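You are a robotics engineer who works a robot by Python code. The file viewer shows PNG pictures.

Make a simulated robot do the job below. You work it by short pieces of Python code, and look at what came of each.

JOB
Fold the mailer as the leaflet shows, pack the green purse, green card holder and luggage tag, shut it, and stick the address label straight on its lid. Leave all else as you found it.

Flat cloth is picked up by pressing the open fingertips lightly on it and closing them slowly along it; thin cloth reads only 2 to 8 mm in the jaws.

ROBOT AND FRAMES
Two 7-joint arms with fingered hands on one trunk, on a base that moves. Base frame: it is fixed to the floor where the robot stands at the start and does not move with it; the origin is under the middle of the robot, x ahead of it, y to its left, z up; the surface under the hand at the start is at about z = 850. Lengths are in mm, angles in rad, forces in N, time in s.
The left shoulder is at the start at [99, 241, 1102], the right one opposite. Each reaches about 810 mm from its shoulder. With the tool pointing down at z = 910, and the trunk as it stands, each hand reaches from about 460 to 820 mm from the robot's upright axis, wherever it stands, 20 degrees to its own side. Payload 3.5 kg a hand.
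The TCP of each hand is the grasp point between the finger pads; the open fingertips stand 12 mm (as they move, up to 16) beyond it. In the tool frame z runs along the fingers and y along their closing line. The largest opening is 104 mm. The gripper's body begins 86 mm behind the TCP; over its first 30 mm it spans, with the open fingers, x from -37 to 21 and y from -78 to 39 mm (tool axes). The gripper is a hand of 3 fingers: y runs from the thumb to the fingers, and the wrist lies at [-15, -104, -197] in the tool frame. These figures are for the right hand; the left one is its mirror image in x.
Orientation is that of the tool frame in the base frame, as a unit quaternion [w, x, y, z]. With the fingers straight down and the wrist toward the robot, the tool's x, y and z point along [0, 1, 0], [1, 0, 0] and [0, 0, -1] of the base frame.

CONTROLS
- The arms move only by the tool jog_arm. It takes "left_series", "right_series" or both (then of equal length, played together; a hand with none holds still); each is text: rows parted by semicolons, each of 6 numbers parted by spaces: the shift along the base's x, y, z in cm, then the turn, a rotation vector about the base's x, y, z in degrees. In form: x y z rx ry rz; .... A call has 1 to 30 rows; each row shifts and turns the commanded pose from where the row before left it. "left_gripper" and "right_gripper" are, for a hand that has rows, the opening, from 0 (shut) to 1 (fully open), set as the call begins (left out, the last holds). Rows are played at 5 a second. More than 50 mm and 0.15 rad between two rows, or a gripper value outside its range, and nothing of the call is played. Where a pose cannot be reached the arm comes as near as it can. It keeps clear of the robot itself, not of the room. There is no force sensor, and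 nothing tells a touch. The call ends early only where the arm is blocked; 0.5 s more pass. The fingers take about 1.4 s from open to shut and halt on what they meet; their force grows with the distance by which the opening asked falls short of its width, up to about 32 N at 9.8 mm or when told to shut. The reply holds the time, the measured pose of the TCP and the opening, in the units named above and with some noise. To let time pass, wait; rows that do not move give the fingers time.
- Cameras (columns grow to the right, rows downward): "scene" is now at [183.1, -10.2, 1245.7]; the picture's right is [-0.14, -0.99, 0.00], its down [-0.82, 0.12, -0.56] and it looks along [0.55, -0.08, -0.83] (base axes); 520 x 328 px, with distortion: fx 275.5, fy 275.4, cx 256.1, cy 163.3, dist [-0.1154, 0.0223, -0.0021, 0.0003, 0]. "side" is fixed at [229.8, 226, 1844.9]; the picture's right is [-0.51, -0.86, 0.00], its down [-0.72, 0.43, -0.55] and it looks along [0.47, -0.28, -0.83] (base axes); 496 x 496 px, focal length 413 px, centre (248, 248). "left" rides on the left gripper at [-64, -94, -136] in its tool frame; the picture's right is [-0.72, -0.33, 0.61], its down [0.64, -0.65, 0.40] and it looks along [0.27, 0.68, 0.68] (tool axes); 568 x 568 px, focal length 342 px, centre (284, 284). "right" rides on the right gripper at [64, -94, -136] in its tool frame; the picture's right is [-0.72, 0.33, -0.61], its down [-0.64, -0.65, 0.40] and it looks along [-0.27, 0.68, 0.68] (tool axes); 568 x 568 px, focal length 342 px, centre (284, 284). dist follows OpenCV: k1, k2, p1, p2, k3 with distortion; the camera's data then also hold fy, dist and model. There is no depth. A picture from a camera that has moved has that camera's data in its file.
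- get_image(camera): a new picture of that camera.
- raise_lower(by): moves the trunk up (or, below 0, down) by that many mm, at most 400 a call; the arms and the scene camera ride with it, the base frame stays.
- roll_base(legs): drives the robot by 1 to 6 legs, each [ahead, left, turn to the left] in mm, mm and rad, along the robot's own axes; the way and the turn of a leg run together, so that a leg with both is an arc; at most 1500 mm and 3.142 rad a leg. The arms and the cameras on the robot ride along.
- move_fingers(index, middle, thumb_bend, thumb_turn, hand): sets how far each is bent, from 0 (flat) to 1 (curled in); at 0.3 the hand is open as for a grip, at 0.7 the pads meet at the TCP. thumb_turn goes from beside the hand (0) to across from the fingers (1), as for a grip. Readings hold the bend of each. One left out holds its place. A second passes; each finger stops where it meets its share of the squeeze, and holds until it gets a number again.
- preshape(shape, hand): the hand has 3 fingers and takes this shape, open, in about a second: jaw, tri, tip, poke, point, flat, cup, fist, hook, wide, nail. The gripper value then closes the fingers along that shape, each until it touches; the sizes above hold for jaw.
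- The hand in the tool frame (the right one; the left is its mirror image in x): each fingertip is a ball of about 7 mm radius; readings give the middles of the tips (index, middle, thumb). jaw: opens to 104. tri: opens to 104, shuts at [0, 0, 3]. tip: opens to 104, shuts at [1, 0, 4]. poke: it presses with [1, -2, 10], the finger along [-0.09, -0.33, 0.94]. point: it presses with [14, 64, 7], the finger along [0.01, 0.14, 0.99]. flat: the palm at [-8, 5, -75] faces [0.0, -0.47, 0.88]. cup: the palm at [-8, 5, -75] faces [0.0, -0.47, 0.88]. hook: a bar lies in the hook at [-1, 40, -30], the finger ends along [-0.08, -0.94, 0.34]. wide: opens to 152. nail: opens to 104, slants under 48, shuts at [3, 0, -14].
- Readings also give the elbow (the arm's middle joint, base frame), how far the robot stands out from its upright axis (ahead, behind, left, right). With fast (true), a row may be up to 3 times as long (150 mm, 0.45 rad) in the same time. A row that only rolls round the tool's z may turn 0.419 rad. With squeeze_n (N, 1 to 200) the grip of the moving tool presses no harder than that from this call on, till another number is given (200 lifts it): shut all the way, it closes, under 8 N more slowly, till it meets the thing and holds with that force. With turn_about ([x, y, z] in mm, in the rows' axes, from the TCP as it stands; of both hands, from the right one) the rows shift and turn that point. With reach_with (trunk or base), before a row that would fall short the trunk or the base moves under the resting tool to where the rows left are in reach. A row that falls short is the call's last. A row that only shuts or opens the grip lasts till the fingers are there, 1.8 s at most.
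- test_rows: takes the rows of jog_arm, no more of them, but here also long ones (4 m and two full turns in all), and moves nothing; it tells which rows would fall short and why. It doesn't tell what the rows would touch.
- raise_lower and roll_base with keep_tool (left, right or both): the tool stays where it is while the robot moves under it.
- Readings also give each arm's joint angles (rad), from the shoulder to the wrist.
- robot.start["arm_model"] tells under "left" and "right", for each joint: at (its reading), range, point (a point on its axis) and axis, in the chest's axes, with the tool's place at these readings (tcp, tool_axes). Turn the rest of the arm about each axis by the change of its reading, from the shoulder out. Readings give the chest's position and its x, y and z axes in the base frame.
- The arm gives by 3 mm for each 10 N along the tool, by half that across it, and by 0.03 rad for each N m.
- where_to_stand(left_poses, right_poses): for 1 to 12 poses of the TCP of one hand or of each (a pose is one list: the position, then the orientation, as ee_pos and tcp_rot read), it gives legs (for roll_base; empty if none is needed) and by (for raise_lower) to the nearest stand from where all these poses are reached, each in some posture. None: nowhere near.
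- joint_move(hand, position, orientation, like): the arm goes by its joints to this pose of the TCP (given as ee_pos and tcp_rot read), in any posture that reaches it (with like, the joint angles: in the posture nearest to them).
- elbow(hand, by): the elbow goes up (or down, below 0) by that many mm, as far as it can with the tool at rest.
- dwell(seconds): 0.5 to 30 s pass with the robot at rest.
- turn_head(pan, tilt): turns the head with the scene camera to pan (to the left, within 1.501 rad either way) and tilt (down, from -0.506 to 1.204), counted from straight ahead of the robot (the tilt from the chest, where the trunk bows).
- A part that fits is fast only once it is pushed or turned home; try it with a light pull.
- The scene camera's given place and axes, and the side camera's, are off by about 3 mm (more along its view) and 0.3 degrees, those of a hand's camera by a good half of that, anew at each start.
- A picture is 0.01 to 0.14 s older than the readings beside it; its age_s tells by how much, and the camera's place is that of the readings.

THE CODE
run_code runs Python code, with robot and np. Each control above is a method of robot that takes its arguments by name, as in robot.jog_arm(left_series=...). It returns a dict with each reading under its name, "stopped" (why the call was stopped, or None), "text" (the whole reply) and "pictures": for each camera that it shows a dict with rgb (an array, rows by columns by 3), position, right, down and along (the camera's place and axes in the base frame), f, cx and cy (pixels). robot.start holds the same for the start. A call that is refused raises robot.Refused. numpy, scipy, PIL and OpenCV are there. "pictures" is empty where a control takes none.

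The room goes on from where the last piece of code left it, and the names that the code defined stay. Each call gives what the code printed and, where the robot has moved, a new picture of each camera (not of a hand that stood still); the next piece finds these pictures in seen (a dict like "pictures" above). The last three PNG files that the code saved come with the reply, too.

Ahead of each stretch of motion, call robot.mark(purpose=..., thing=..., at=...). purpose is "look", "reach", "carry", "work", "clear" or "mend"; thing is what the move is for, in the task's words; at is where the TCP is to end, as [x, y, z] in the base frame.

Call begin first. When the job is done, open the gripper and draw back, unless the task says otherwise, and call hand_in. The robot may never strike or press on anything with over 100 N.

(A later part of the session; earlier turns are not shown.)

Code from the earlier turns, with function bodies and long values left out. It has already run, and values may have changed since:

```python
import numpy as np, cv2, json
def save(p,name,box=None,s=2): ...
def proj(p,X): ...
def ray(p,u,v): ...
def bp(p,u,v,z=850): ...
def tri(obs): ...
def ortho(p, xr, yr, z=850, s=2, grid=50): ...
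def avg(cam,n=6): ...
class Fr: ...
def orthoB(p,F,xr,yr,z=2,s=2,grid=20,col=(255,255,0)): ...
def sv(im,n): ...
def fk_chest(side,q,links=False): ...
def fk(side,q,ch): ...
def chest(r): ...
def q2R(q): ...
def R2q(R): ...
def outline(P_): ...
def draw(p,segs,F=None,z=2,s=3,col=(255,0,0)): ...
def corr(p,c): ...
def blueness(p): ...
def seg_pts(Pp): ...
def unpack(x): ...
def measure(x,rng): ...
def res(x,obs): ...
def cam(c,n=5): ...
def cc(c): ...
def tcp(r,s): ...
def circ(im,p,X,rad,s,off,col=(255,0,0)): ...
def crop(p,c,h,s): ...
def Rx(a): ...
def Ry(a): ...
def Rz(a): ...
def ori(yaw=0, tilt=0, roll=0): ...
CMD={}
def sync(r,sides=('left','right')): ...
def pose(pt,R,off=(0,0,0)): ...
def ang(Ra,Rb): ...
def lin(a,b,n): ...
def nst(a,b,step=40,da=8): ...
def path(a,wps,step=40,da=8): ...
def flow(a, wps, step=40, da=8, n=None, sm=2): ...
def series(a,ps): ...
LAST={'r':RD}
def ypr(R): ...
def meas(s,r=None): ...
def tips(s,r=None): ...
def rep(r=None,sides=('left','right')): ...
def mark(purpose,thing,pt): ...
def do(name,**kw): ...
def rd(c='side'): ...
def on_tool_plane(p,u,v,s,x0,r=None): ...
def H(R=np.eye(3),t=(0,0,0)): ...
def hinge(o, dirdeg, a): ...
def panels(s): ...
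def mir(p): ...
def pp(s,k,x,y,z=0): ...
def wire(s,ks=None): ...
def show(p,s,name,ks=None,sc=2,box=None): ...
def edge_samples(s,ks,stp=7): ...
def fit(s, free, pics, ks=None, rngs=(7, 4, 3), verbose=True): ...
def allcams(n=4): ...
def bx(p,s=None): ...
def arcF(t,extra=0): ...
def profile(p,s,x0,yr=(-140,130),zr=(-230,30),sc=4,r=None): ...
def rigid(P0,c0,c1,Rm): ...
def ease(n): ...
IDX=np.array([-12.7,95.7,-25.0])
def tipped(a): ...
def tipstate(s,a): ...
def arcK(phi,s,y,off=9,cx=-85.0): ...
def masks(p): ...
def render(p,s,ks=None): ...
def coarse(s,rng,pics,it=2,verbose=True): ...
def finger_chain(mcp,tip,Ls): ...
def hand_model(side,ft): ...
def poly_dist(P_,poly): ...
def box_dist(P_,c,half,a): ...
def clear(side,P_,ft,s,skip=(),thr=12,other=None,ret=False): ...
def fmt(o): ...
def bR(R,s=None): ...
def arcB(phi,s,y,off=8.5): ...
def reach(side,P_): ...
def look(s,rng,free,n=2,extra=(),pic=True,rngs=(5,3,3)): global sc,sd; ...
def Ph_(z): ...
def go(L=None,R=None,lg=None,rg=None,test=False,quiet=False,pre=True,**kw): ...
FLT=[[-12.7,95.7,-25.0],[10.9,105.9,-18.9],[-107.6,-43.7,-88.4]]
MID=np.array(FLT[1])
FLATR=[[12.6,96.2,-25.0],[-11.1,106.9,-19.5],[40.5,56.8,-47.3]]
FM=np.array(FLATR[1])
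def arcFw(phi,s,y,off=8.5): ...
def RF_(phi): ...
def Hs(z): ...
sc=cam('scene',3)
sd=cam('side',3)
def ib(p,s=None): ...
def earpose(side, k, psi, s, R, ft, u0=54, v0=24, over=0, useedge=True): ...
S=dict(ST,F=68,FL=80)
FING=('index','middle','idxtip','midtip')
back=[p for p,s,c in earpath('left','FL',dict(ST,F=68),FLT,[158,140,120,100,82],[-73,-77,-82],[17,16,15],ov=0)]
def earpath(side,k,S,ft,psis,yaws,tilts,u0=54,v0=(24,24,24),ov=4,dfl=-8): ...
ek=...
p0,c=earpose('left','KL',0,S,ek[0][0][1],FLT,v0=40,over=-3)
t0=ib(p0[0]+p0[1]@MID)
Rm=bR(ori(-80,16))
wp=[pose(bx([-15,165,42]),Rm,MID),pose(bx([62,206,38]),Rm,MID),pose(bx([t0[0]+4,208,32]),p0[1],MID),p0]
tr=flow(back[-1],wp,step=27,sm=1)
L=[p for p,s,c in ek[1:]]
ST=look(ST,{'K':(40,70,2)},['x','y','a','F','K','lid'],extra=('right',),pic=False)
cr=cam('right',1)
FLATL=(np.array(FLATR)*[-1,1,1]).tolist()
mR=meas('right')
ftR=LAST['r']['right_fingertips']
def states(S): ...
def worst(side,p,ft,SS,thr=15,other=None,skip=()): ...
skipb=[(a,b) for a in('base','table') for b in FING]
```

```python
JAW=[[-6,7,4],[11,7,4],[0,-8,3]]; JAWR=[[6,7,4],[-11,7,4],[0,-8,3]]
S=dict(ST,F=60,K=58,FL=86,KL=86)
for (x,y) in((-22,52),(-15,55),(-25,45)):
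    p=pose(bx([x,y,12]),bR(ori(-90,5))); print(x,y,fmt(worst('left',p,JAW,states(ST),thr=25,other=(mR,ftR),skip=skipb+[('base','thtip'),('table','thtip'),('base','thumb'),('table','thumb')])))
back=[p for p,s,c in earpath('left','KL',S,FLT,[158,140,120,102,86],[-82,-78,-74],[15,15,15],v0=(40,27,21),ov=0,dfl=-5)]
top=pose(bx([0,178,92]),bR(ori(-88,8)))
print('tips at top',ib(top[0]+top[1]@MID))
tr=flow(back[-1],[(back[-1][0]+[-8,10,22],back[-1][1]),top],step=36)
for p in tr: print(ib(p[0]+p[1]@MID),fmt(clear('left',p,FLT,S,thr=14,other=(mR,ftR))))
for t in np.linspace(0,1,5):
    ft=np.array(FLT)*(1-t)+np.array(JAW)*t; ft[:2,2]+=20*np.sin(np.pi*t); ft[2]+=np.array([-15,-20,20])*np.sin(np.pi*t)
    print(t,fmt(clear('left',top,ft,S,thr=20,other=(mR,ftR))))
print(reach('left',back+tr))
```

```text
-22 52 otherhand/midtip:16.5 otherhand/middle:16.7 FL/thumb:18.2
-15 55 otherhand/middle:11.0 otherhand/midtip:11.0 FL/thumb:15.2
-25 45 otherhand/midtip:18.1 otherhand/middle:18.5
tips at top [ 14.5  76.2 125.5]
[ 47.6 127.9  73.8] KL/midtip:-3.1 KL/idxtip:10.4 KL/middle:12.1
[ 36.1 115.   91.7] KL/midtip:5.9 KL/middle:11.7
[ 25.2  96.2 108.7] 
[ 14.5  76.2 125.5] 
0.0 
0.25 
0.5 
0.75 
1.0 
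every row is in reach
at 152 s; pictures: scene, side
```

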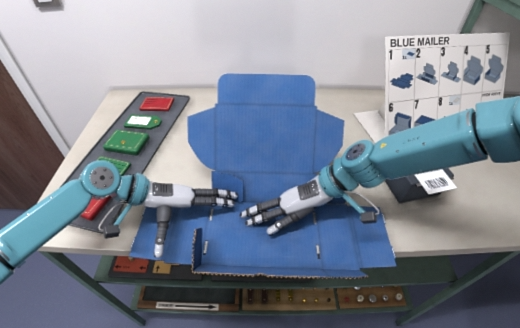

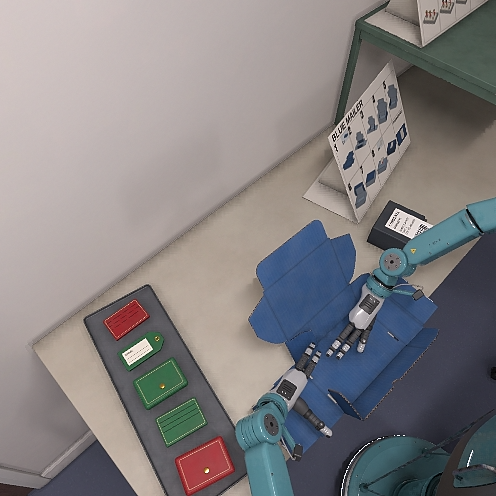

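```python
top=pose(bx([-6,165,96]),bR(ori(-88,8)))
tr=flow(back[-1],[(back[-1][0]+[-14,16,26],back[-1][1]),top],step=36,sm=1)
for p in tr: print(ib(p[0]+p[1]@MID),fmt(clear('left',p,FLT,S,thr=14,other=(mR,ftR))))
mark('clear','mailer back left ear',top[0])
r=go(L=back+tr)
mark('reach','mailer base',bx([-24,50,12]))
r=do('move_fingers',index=0.71,middle=0.71,thumb_bend=0.71,thumb_turn=1,hand='left'); rep(r,['left']); print(r['left_fingertips'])
ST.update(S)
ST=look(ST,{'K':(44,70,2)},['x','y','a','F','K','lid'],extra=('right',),pic=False)
cr=cam('right',1); cl=cam('left',1)
show(sc,ST,'a.png',sc=4,box=(100,60,400,310)); show(sd,ST,'b.png',sc=6,box=(240,290,400,470)); show(cl,ST,'c.png',sc=2)
```

```text
[ 43.3 135.1  76.1] KL/midtip:3.8
[ 30.4 117.5  94.7] KL/midtip:10.3
[ 19.5  90.2 112.1] 
[  8.5  63.2 129.5] 
left T [-163.9  160.2   94.9] ypr [-90.1   8.    0.2] err [ 0.7  0.9 -1.1] aerr [ 0.  -0.2  0. ] gap 165.6 bend [0.0, 0.0, 0.04, 0.04]
   tips [[-175.4, 68.2, 132.7], [-152.3, 58.7, 129.6], [-271.7, 215.9, 176.0]] q [0.913, 0.853, -0.822, 1.84, 1.703, -1.251, -0.857]
left T [-163.7  160.    94.7] ypr [-90.    8.1   0.2] err [ 0.9  0.6 -1.3] aerr [-0.1 -0.2  0.1] gap 63.9 bend [0.39, 0.46, 0.79, 0.31]
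   tips [[-173.8, 113.2, 97.5], [-150.8, 124.2, 89.8], [-231.0, 165.0, 111.9]] q [0.909, 0.853, -0.82, 1.838, 1.705, -1.25, -0.859]
[[-10.0, 46.7, 3.8], [12.9, 34.7, 9.9], [-67.2, -2.5, -17.9]]
coarse {'K': 54.0}
337 medres 0.25 {'x': '-164.4+-0.3', 'y': '-5.8+-0.3', 'a': '-2.1+-0.1', 'F': '60.2+-0.4', 'K': '53.0+-0.5', 'lid': '-0.2+-0.7'}
at 155 s; pictures: scene, right, left, side, a.png, b.png, c.png
```

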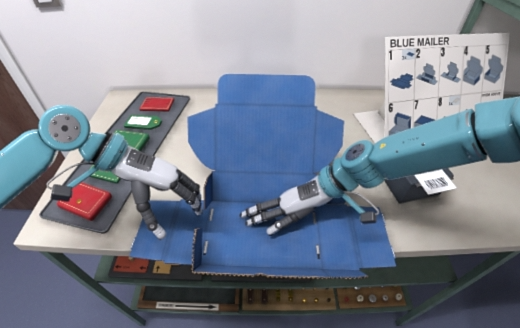

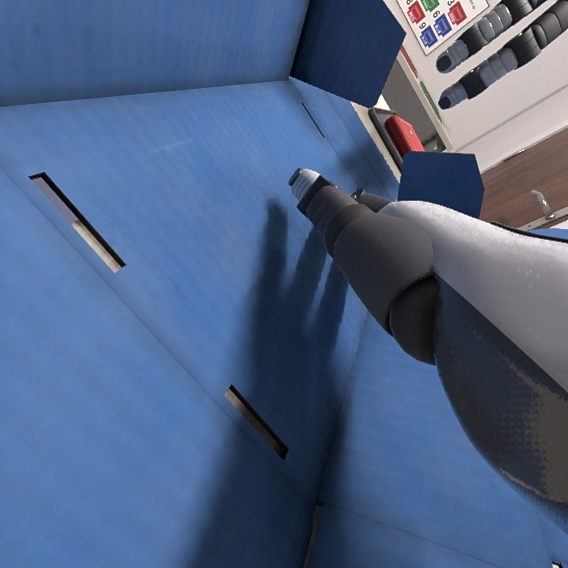

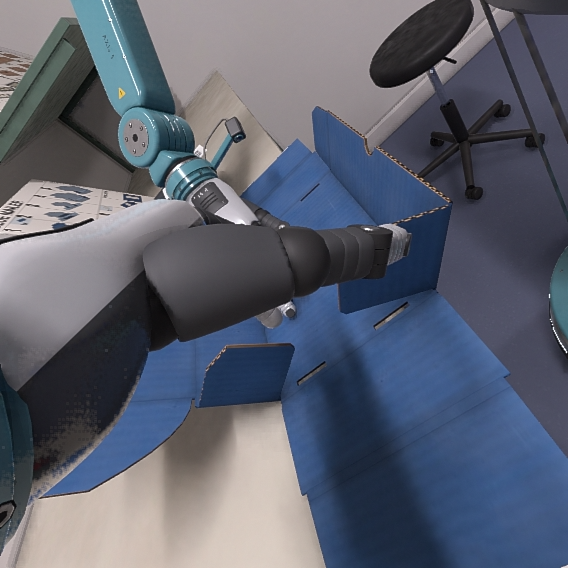

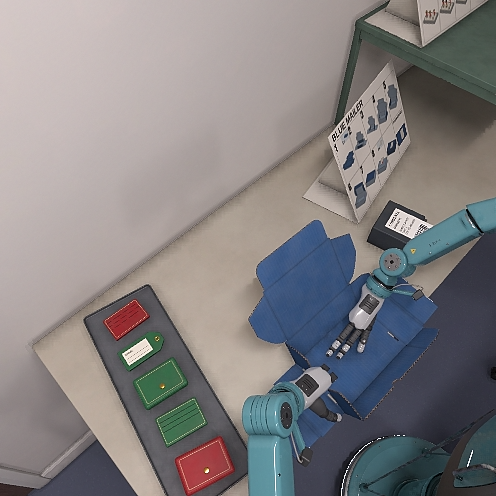

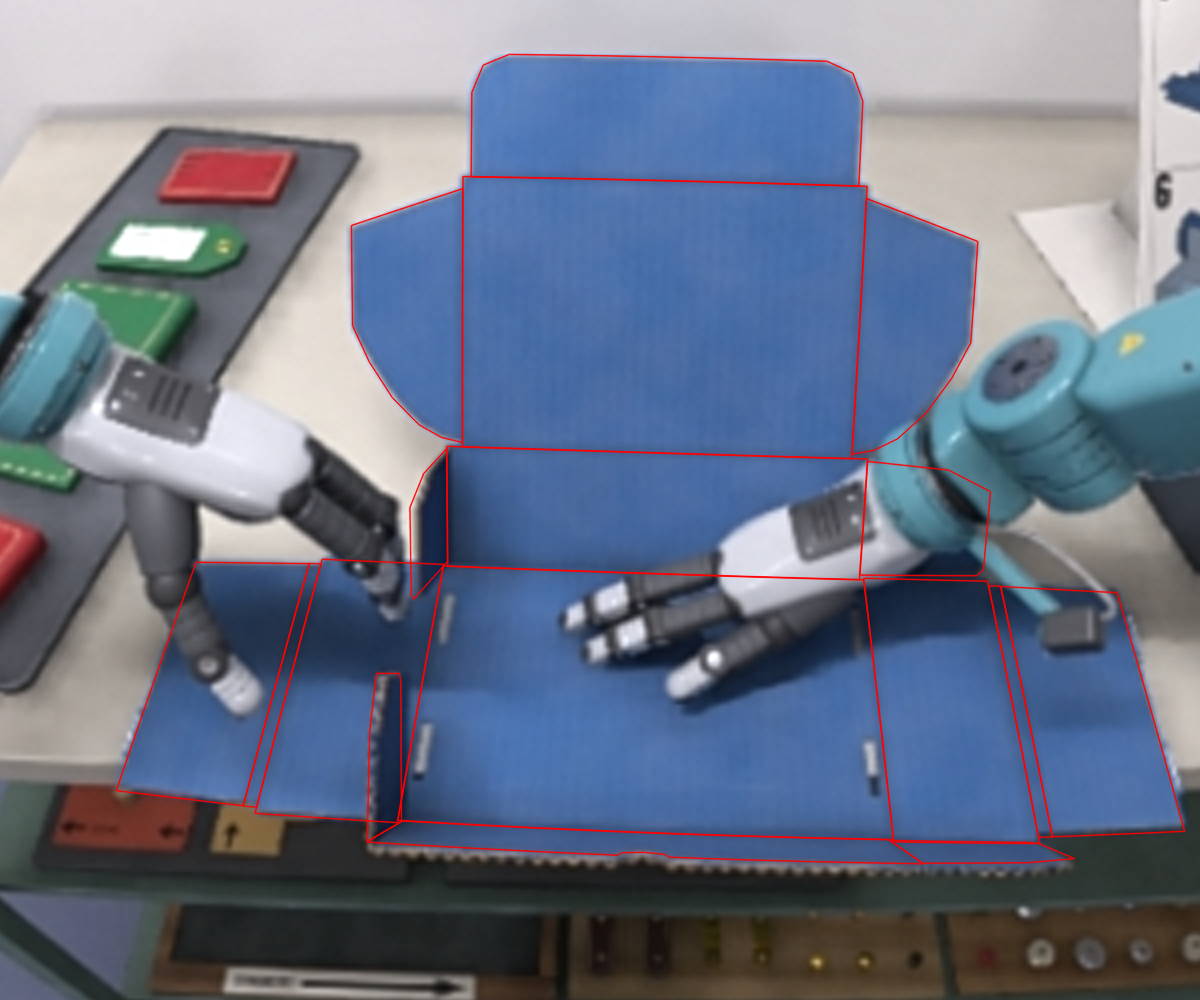

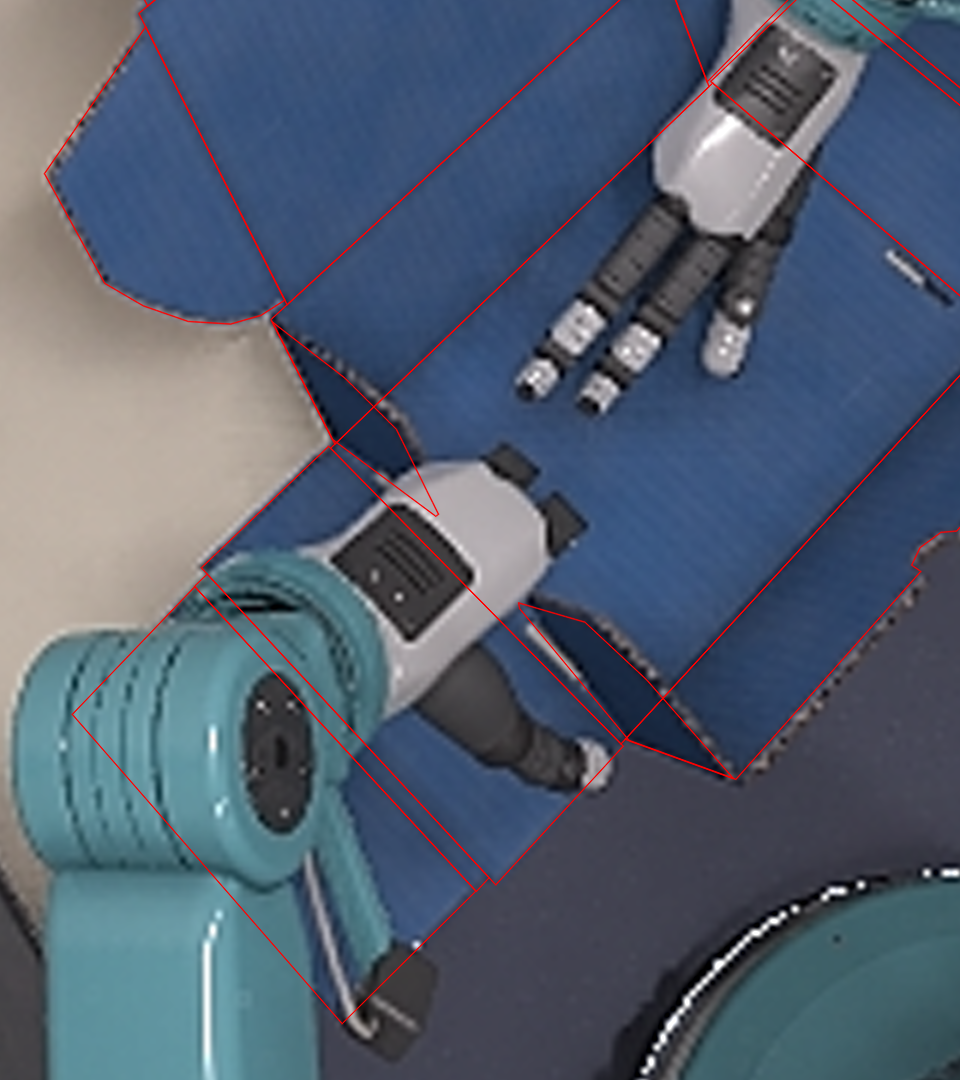

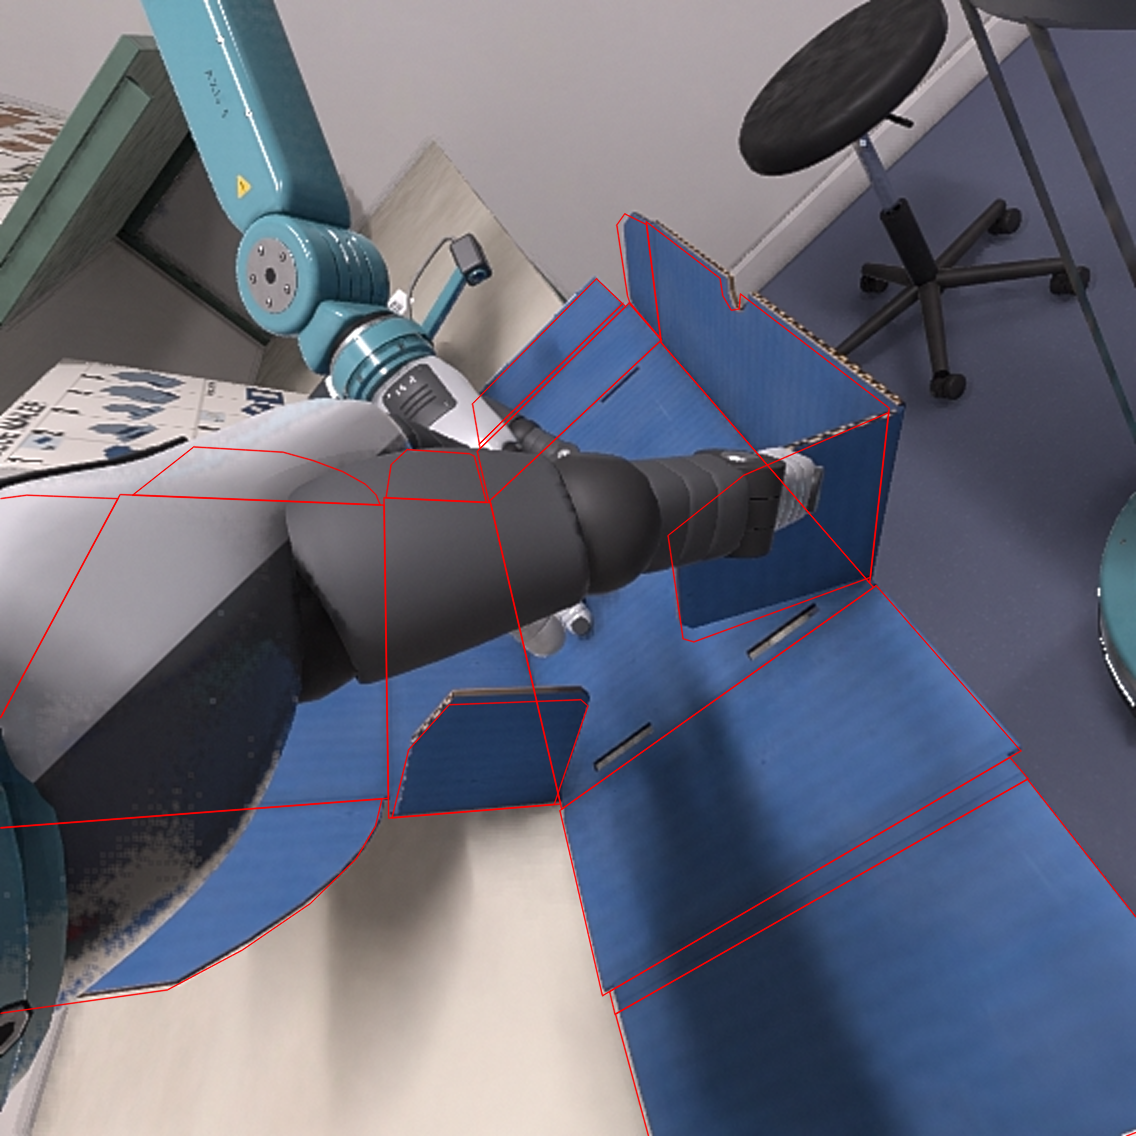

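```python
ST.update(FL=90,KL=91,F=59)
RH=bR(ori(-90,5))
def HL(z): return pose(bx([-25,48,z]),RH)
tr=flow(CMD['left'],[pose(bx([-16,95,104]),RH),HL(60),HL(22)],step=30,sm=1)+[HL(13)]
for p in tr: print(ib(p[0]),fmt(clear('left',p,JAW,ST,thr=14,other=(mR,ftR))))
mark('reach','mailer base',tr[-1][0])
r=go(L=tr)
print(r['left_fingertips'],ib(tips('left')))
```

```text
[-10.2 136.5  99.3] 
[-14.2 108.9  99.4] 
[-18.2  84.4  90.6] 
[-21.9  64.1  72.9] 
[-24.3  51.6  49.4] 
[-25.  48.  22.] base/thtip:8.6 base/idxtip:9.4 base/midtip:9.4 table/thtip:10.8 table/idxtip:11.6 table/midtip:11.6
[-25.  48.  13.] base/thtip:-0.4 base/idxtip:0.4 base/midtip:0.4 table/thtip:1.8 table/idxtip:2.6 table/midtip:2.6 base/middle:11.2 table/middle:13.4
left T [-191.4   40.2   14.1] ypr [-92.    5.2  -0.3] err [-3.8 -2.8  1.1] aerr [-0.1  0.3  0.1] gap 3.1 bend [0.71, 0.71, 0.72, 0.88]
   tips [[-197.4, 36.2, 13.0], [-180.7, 35.2, 11.2], [-213.2, 45.4, 12.6]] q [0.866, 0.555, -1.037, 1.792, 1.356, -1.126, -0.677]
[[-5.8, 4.1, 1.5], [10.9, 4.4, 3.3], [-21.9, -4.6, 1.2]] [[-34.5  40.8  13. ]
 [-17.8  40.4  11.2]
 [-50.6  49.4  12.6]]
at 157 s; pictures: scene, right, left, side
```

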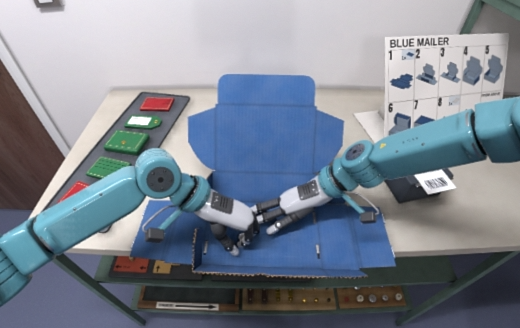

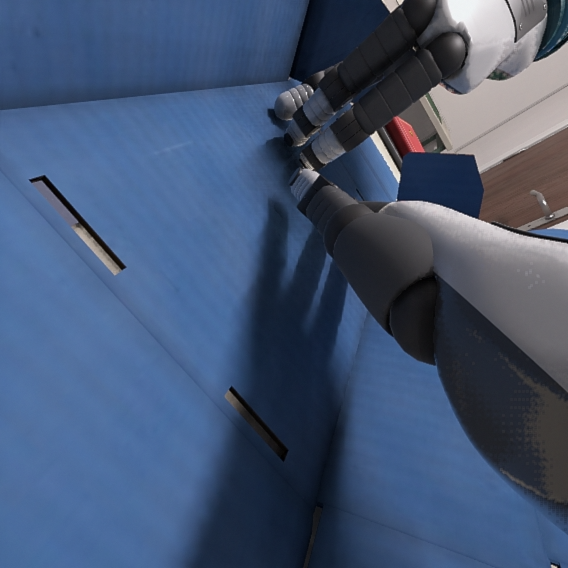

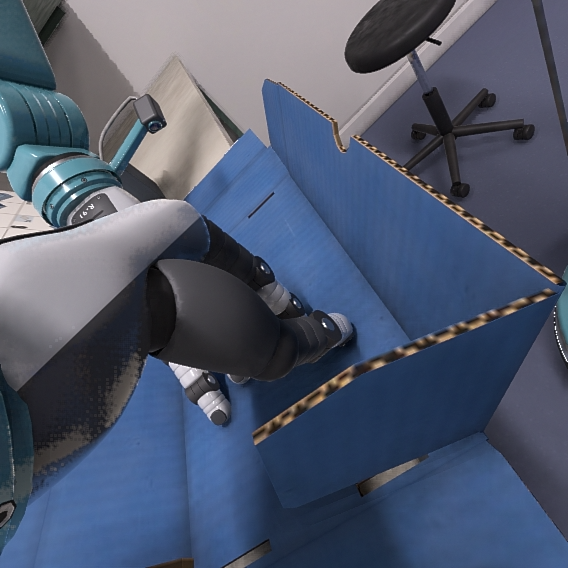

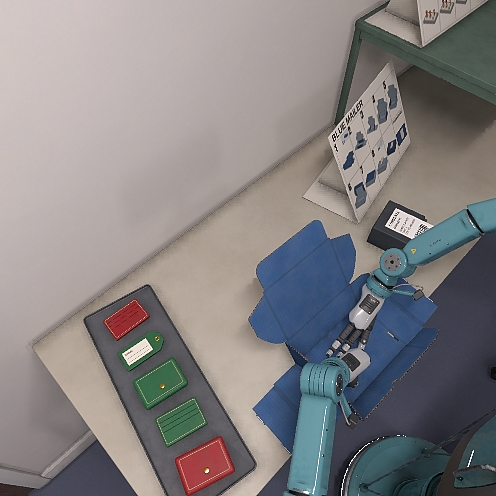

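```python
mark('work','mailer base',HL(3)[0])
r=go(L=[HL(7),HL(3)])
print(r['left_fingertips'],ib(tips('left')))
mL=meas('left'); ftL=r['left_fingertips']
FRT=(np.array(FLT)*[-1,1,1]).tolist()
S=dict(ST)
for yaws,tilts in(([72,74,74],[5,8,12]),([65,70,74],[10,10,12])):
  ek=earpath('right','KR',S,FRT,[0,16,32,48,64,80,96,112,127,141,153,162,168],yaws,tilts,v0=(40,22,16),dfl=-2,ov=3)
  print(yaws,tilts)
  for p,s,c in ek: print(s['KR'],ib(p[0]+p[1]@FM),c,fmt(clear('right',p,FRT,s,thr=20,other=(mL,ftL),skip=[('KR',n) for n in FING])))
  print(reach('right',ek[0][0]))
```

```text
left T [-186.5   39.7   13.7] ypr [-91.8   5.8   1.1] err [ 1.1 -3.3 10.7] aerr [-0.8 -1.1  0.3] gap 11.6 bend [0.71, 0.71, 0.7, 1.0]
   tips [[-192.7, 36.4, 10.9], [-175.8, 34.1, 12.4], [-167.5, 45.3, 12.4]] q [0.862, 0.553, -1.035, 1.789, 1.342, -1.108, -0.689]
[[-6.1, 3.2, 3.0], [10.8, 5.1, 2.0], [18.8, -6.3, 1.0]] [[-29.8  41.2  10.9]
 [-12.9  39.5  12.4]
 [ -5.   51.   12.4]]
[72, 74, 74] [5, 8, 12]
0 [ 147.2 -169.    12.5] [75.9 53.4 -8.2] disp/palm:-3.5 disp/wrist:-2.2 label/wrist:4.5 table/midtip:4.8 disp/thumb:7.0 table/idxtip:10.0 table/middle:14.5 label/palm:16.0
16 [ 124.8 -171.8   25.3] [73.7 47.  -8.6] disp/palm:7.7 disp/thumb:8.7 disp/wrist:8.9 label/wrist:14.9 table/midtip:17.6
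32 [ 104.6 -167.    35.5] [68.9 40.3 -8.5] disp/palm:19.2 disp/wrist:19.6
48 [  88.1 -158.1   42.2] [57.7 28.4 -8. ] 
64 [  74.6 -147.    46.7] [61.2 23.7 -8. ] 
80 [  62.7 -131.7   49.8] [65.7 18.3 -8. ] 
96 [  55.1 -119.2   50.6] [46.6 25.5 -8. ] 
112 [  52.5 -104.6   49.8] [50.  22.9 -8. ] 
127 [ 54.6 -91.1  46.2] [51.9 21.  -8. ] 
141 [ 59.7 -80.1  40.7] [53.  19.6 -8. ] 
153 [ 65.9 -72.5  34.6] [53.5 18.6 -8. ] 
162 [ 71.4 -68.2  29.4] [53.8 17.9 -8. ] K/midtip:13.6 FR/thtip:17.8 base/midtip:19.5
168 [ 75.4 -66.   25.8] [54.  17.4 -8. ] K/midtip:8.2 base/midtip:15.8 K/middle:16.5 FR/thtip:17.7 table/midtip:18.0 base/idxtip:19.7
every row is in reach
[65, 70, 74] [10, 10, 12]
0 [ 148.5 -171.7   12.7] [76.5 49.7 -7.8] disp/wrist:-18.0 disp/palm:-14.8 label/wrist:-11.9 label/palm:-0.0 table/midtip:5.0 table/idxtip:9.2 disp/thumb:11.7 table/middle:13.4 table/index:19.5
16 [ 125.8 -174.5   25.7] [74.3 44.6 -8.5] disp/palm:-1.9 disp/wrist:0.1 label/wrist:1.1 label/palm:11.6 disp/thumb:13.8 table/midtip:18.0
32 [ 105.4 -169.3   36. ] [69.2 39.  -8.5] label/wrist:12.5 disp/palm:12.6 disp/wrist:17.8
48 [  89.  -159.9   42.7] [57.  28.6 -8. ] 
64 [  76.  -148.6   46.9] [60. 24. -8.] 
80 [  64.2 -133.4   49.8] [64.4 18.6 -8. ] 
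96 [  56.2 -119.3   50.6] [45.6 26.1 -8. ] 
112 [  53.1 -104.8   49.8] [49.5 23.2 -8. ] 
127 [ 54.9 -91.3  46.2] [51.7 21.2 -8. ] 
141 [ 59.8 -80.2  40.7] [52.9 19.7 -8. ] 
153 [ 66.  -72.6  34.6] [53.4 18.6 -8. ] FR/thtip:17.8
162 [ 71.5 -68.2  29.5] [53.8 17.9 -8. ] K/midtip:13.6 FR/thtip:16.1 base/midtip:19.5
168 [ 75.4 -66.   25.8] [54.  17.5 -8. ] K/midtip:8.2 base/midtip:15.8 K/middle:16.5 FR/thtip:16.8 table/midtip:18.0 base/idxtip:19.7
every row is in reach
at 158 s; pictures: scene, right, left, side
```

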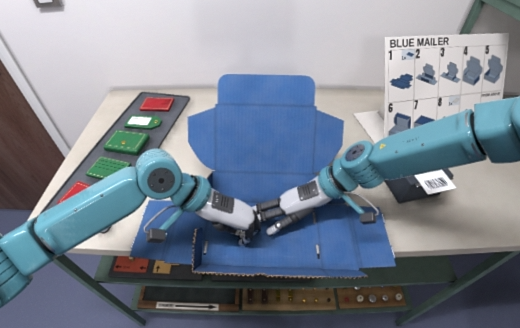

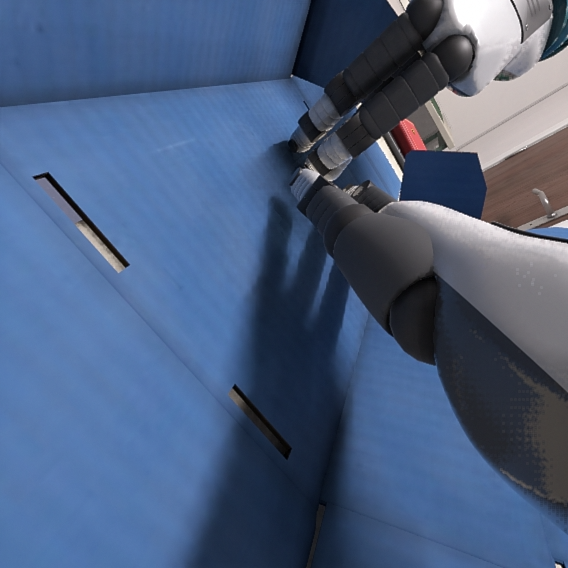

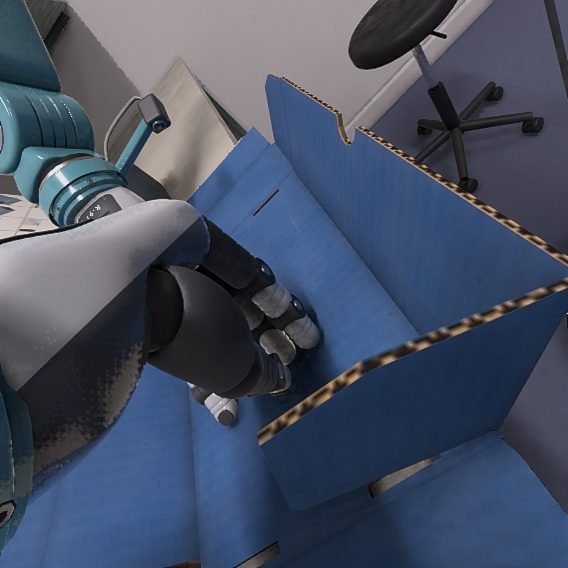

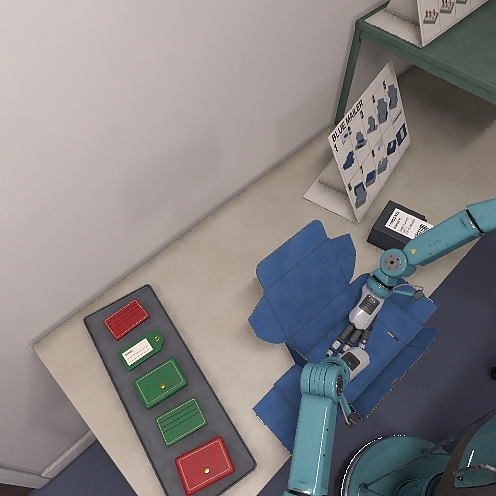

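```python
ST=look(ST,None,['x','y','a','F','K','lid'],extra=('right',),pic=False)
S=dict(ST)
ek=earpath('right','KR',S,FRT,[0,16,32,48,64,80,96,112,127,141,153,162,168],[84,78,74],[-6,4,10],u0=55,v0=(42,22,16),dfl=-2,ov=3)
for p,s,c in ek: print(s['KR'],ib(p[0]+p[1]@FM),c,fmt(clear('right',p,FRT,s,thr=20,other=(mL,ftL),skip=[('KR',n) for n in FING])))
p0,c=earpose('right','KR',0,S,ek[0][0][1],FRT,u0=55,v0=42,over=-3)
t0=ib(p0[0]+p0[1]@FM); print(t0,ypr(CMD['right'][1]))
Ra=bR(ori(92,2,-3))
up=pose(bx([36,10,45]),CMD['right'][1],FM)
mid=pose(bx([48,-90,75]),Ra,FM)
wp=[pose(bx([85,-190,58]),p0[1],FM),pose(bx([t0[0]+3,-210,34]),p0[1],FM),p0]
tr0=flow(CMD['right'],[pose(bx([38,40,18]),CMD['right'][1],FM),up,mid],step=36,sm=1)
tr=flow(mid,wp,step=30,sm=1)
for p in tr0: print('a',ib(p[0]+p[1]@FM),fmt(clear('right',p,FLATR,S,thr=18,other=(mL,ftL))))
for p in [mid]+tr: print('b',ib(p[0]+p[1]@FM),fmt(clear('right',p,FRT,S,thr=18,other=(mL,ftL))))
print(reach('right',tr0+tr+[p for p,s,c in ek[1:]]))
```

```text
334 medres 0.22 {'x': '-164.5+-0.3', 'y': '-5.6+-0.2', 'a': '-2.1+-0.1', 'F': '59.0+-15.0', 'K': '52.9+-0.6', 'lid': '-0.0+-0.8'}
0 [ 143.1 -165.9   15. ] [68.2 56.9 -8.7] table/midtip:7.5 disp/thumb:14.0 table/idxtip:14.6 table/middle:19.9
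16 [ 124.2 -169.2   25. ] [72.3 52.8 -8.8] table/midtip:17.5 disp/thumb:18.0
32 [ 103.8 -165.1   35.3] [68.9 43.8 -8.5] 
48 [  86.5 -156.7   42.4] [59.8 29.3 -8. ] 
64 [  72.5 -145.8   47.3] [63.7 24.2 -8. ] 
80 [  60.7 -131.8   50.3] [43.9 29.1 -8. ] 
96 [  53.4 -118.9   51.2] [48.3 24.9 -8. ] 
112 [  51.4 -104.    50.3] [51.4 22.6 -8. ] 
127 [ 53.8 -90.3  46.7] [53.1 20.8 -8. ] 
141 [ 59.2 -79.2  41. ] [54.  19.5 -8. ] 
153 [ 65.6 -71.6  34.9] [54.5 18.5 -8. ] 
162 [ 71.3 -67.2  29.6] [54.8 17.8 -8. ] K/midtip:13.9 base/midtip:19.6
168 [ 75.3 -65.   25.8] [55.  17.4 -8. ] K/midtip:8.5 base/midtip:15.9 K/middle:16.9 table/midtip:18.1
[ 145.5 -165.9   13.2] [97.4  3.1 -6.9]
a [36.1 29.  22.2] base/midtip:13.0 otherhand/idxtip:13.5 base/idxtip:15.0 otherhand/index:15.0 table/midtip:15.2 table/idxtip:17.2
a [36.5  5.2 43.2] 
a [ 40.3 -25.2  55.8] 
a [ 44.1 -57.5  65.4] 
a [ 48. -90.  75.] 
b [ 48. -90.  75.] 
b [  58.1 -116.7   70.5] 
b [  68.2 -143.7   65.9] 
b [  79.7 -169.5   60.5] 
b [  96.1 -189.1   53.5] KR/midtip:10.0
b [ 117.6 -200.3   45.7] KR/midtip:5.3
b [ 137.5 -201.9   35.8] KR/idxtip:11.8
b [ 145.6 -189.    24.9] KR/idxtip:7.2 KR/index:9.4 disp/thumb:11.7 table/midtip:17.4
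b [ 145.5 -165.9   13.2] KR/index:0.9 KR/idxtip:5.5 table/midtip:5.7 disp/thumb:12.5 table/idxtip:12.8
every row is in reach
at 158 s; pictures: scene, side
```

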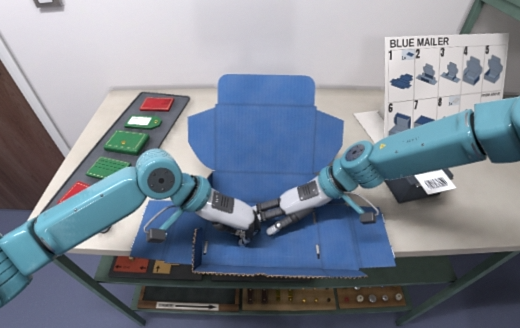

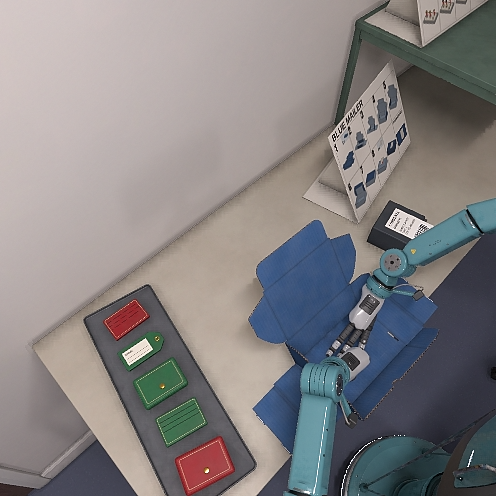

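```python
mark('clear','mailer base',mid[0])
r=go(R=tr0)
mark('reach','mailer back right ear',p0[0])
r=do('move_fingers',index=0,middle=0,thumb_bend=0,thumb_turn=0,hand='right'); rep(r,['right']); print(r['right_fingertips'])
mL=meas('left'); ftL=r['left_fingertips']; print(ftL,ib(tips('left')))
ST=look(ST,None,['x','y','a','F','K','lid'],extra=('left','right'),pic=True)
```

```text
right T [-128.5 -204.2   48.6] ypr [89.6  1.9 -3.1] err [ 1.6 -0.8 -2.6] aerr [-0.1 -0.1 -0.2] gap 96.0 bend [0.0, 0.0, 0.32, 0.0]
   tips [[-140.1, -109.4, 75.9], [-119.4, -99.2, 71.1], [-171.9, -148.9, 95.0]] q [1.958, 0.833, -2.377, 1.672, -0.565, 0.616, 1.648]
right T [-128.3 -204.    50.3] ypr [89.6  1.7 -3.3] err [ 1.8 -0.6 -0.9] aerr [-0.3 -0.3 -0.3] gap 168.2 bend [0.0, 0.0, 0.0, 0.0]
   tips [[-139.9, -109.1, 77.1], [-119.2, -99.0, 72.3], [-240.6, -252.4, 132.7]] q [1.955, 0.827, -2.374, 1.663, -0.56, 0.62, 1.644]
[[10.7, 95.6, -24.7], [-9.6, 105.7, -18.4], [107.1, -46.5, -90.1]]
[[-5.9, 5.8, 2.6], [11.9, 5.3, 3.4], [0.0, -5.9, 2.6]] [[-32.6  37.   11.8]
 [-14.8  37.5  11.1]
 [-26.8  48.7  10.8]]
411 medres 0.24 {'x': '-171.5+-0.2', 'y': '-3.2+-0.2', 'a': '-1.7+-0.0', 'F': '58.1+-0.3', 'K': '51.8+-0.4', 'lid': '1.5+-0.5'}
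at 162 s; pictures: scene, right, left, side, a.png, b.png
```

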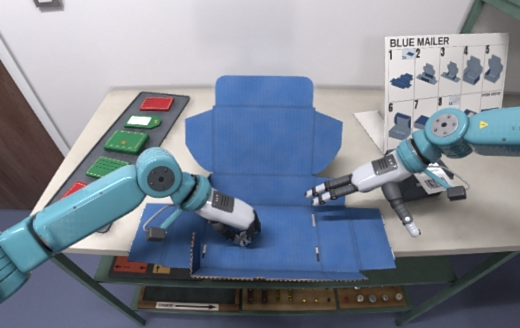

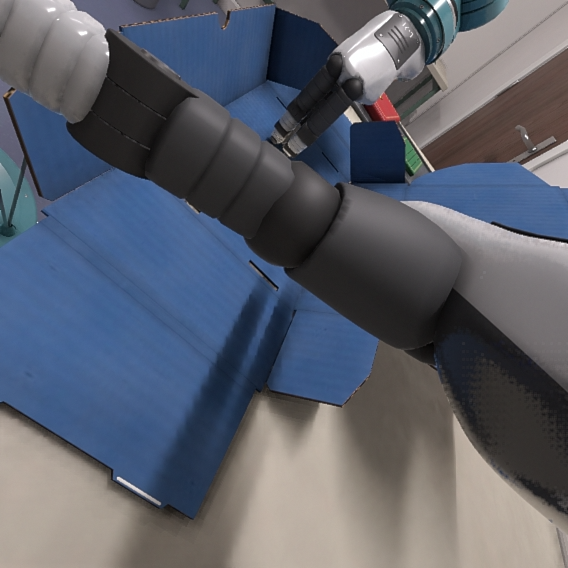

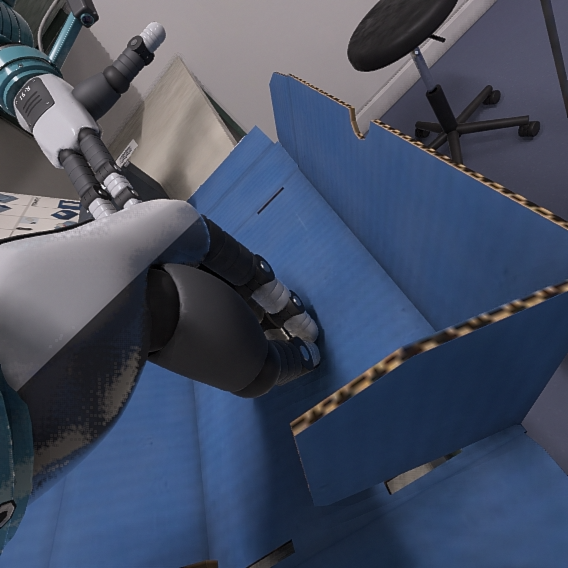

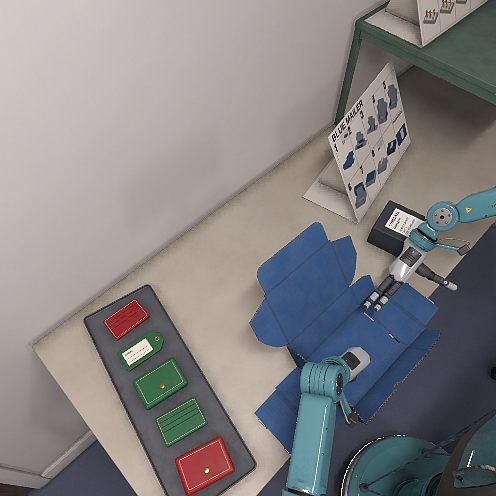

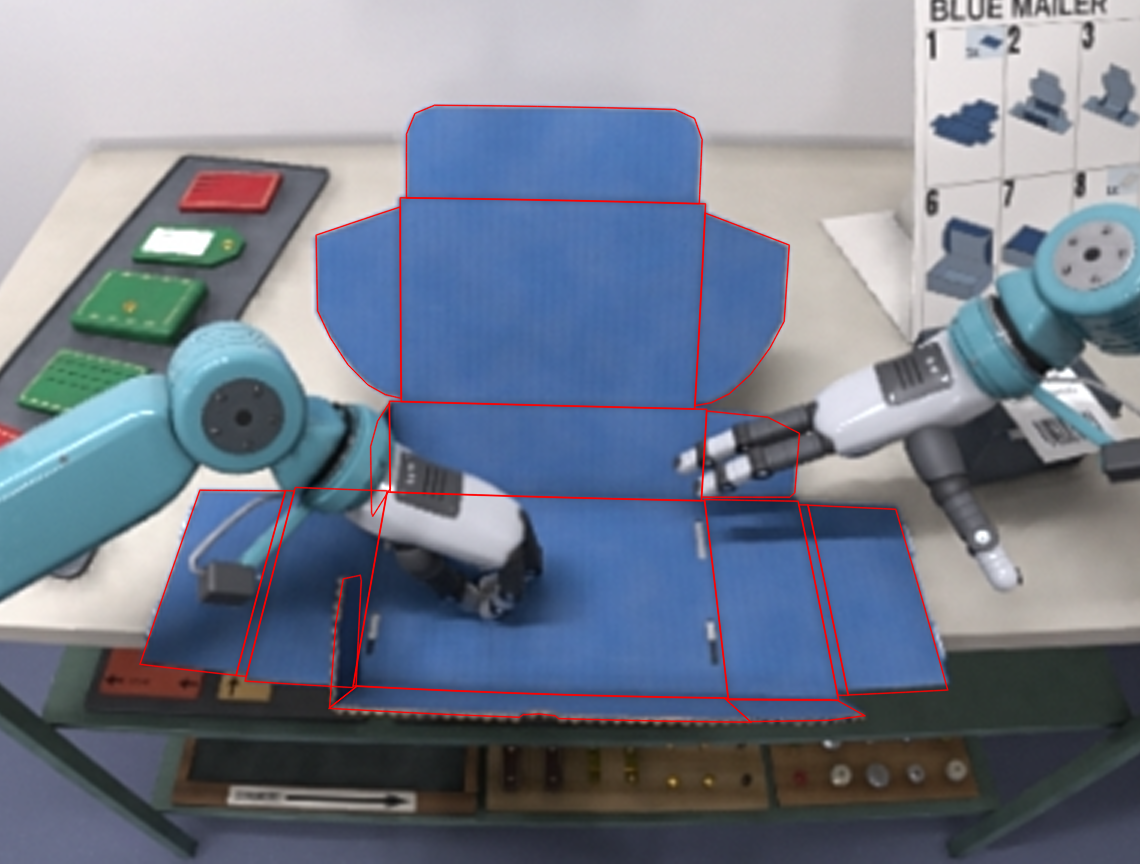

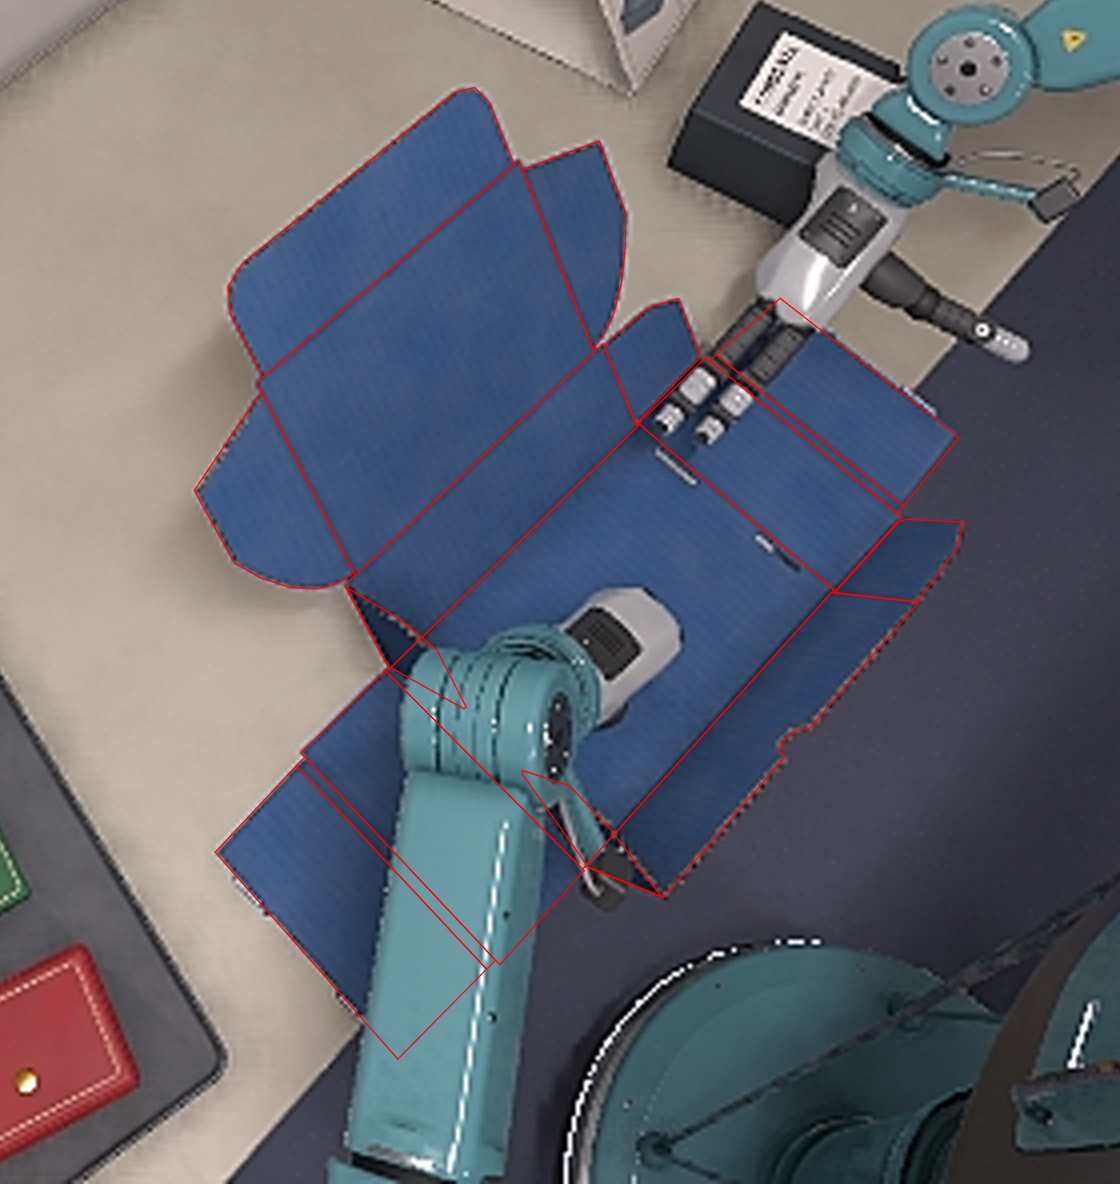

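```python
FRT=[[11.5,96,-24.8],[-10.3,106,-18.8],[107.1,-46.5,-90.1]]
S=dict(ST,K=52.5,lid=0.5)
ek=earpath('right','KR',S,FRT,[0,16,32,48,64,80,96,112,127,141,153,162,168],[84,78,74],[-6,4,10],u0=55,v0=(39,22,16),dfl=-2,ov=3)
p0,c=earpose('right','KR',0,S,ek[0][0][1],FRT,u0=55,v0=39,over=-2)
t0=ib(p0[0]+p0[1]@FM); print(t0)
wp=[pose(bx([83,-196,58]),p0[1],FM),pose(bx([t0[0]+3,-214,35]),p0[1],FM),p0]
tr=flow(CMD['right'],wp,step=30,sm=1)
for p in tr: print('b',ib(p[0]+p[1]@FM),fmt(clear('right',p,FRT,S,thr=18,other=(mL,ftL))))
mark('reach','mailer back right ear',p0[0])
r=go(R=tr); print(ib(tips('right')))
Rr=[p for p,s,c in ek[1:]]
mark('work','mailer back right ear',Rr[-1][0])
r=go(R=Rr); print(ib(tips('right')))
ST.update(KR=166,K=50)
ST=look(ST,{'K':(36,70,2)},['x','y','a','F','K','lid'],extra=('left','right'),pic=False)
show(sc,ST,'a.png',sc=4,box=(100,60,400,310)); show(sd,ST,'b.png',sc=6,box=(270,250,450,430))
```

```text
[ 144.3 -166.2    9.4]
b [  62.3 -120.5   70.4] 
b [  70.2 -148.8   65.8] 
b [  80.  -175.5   60.3] 
b [  95.9 -195.2   53.2] KR/midtip:11.6
b [ 118.4 -205.9   45.3] KR/midtip:10.1
b [ 138.3 -205.9   35. ] KR/idxtip:16.0
b [ 145.1 -190.6   22.8] KR/idxtip:9.4 disp/thumb:9.8 KR/index:11.0 table/midtip:15.2
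b [ 144.3 -166.2    9.4] KR/index:0.1 table/midtip:1.8 KR/idxtip:7.5 table/idxtip:8.8 table/middle:14.2 disp/thumb:14.5
right T [ -54.3 -281.5    0. ] ypr [82.2 -6.3 -0.2] err [ 3.4 -2.1 -1.2] aerr [-0.4 -0.2 -0.1] gap 168.3 bend [0.0, 0.0, 0.0, 0.0]
   tips [[-51.7, -183.2, 14.0], [-30.3, -176.7, 6.7], [-165.7, -302.9, 94.2]] q [1.63, 0.726, -2.082, 1.098, -0.721, 0.904, 1.677]
[[ 125.1 -176.4   14. ]
 [ 146.3 -169.3    6.7]
 [  14.6 -299.4   94.2]]
right T [-137.1 -166.   -11.7] ypr [72.3 10.  -0. ] err [ 1.4 -1.2 -0.8] aerr [ 0.5 -0.1 -0.3] gap 168.4 bend [0.0, 0.01, 0.0, 0.0]
   tips [[-121.5, -76.7, 29.9], [-96.8, -74.2, 21.2], [-257.8, -192.0, 69.0]] q [1.559, 0.904, -2.077, 1.698, -0.796, 0.346, 1.937]
[[  52.1  -72.    29.9]
 [  76.8  -68.8   21.2]
 [ -80.7 -191.3   69. ]]
coarse {'K': 46.0}
440 medres 0.26 {'x': '-170.9+-0.2', 'y': '-3.4+-0.1', 'a': '-1.6+-0.0', 'F': '56.7+-0.2', 'K': '46.5+-0.4', 'lid': '0.2+-0.7'}
at 167 s; pictures: scene, right, side, a.png, b.png
```

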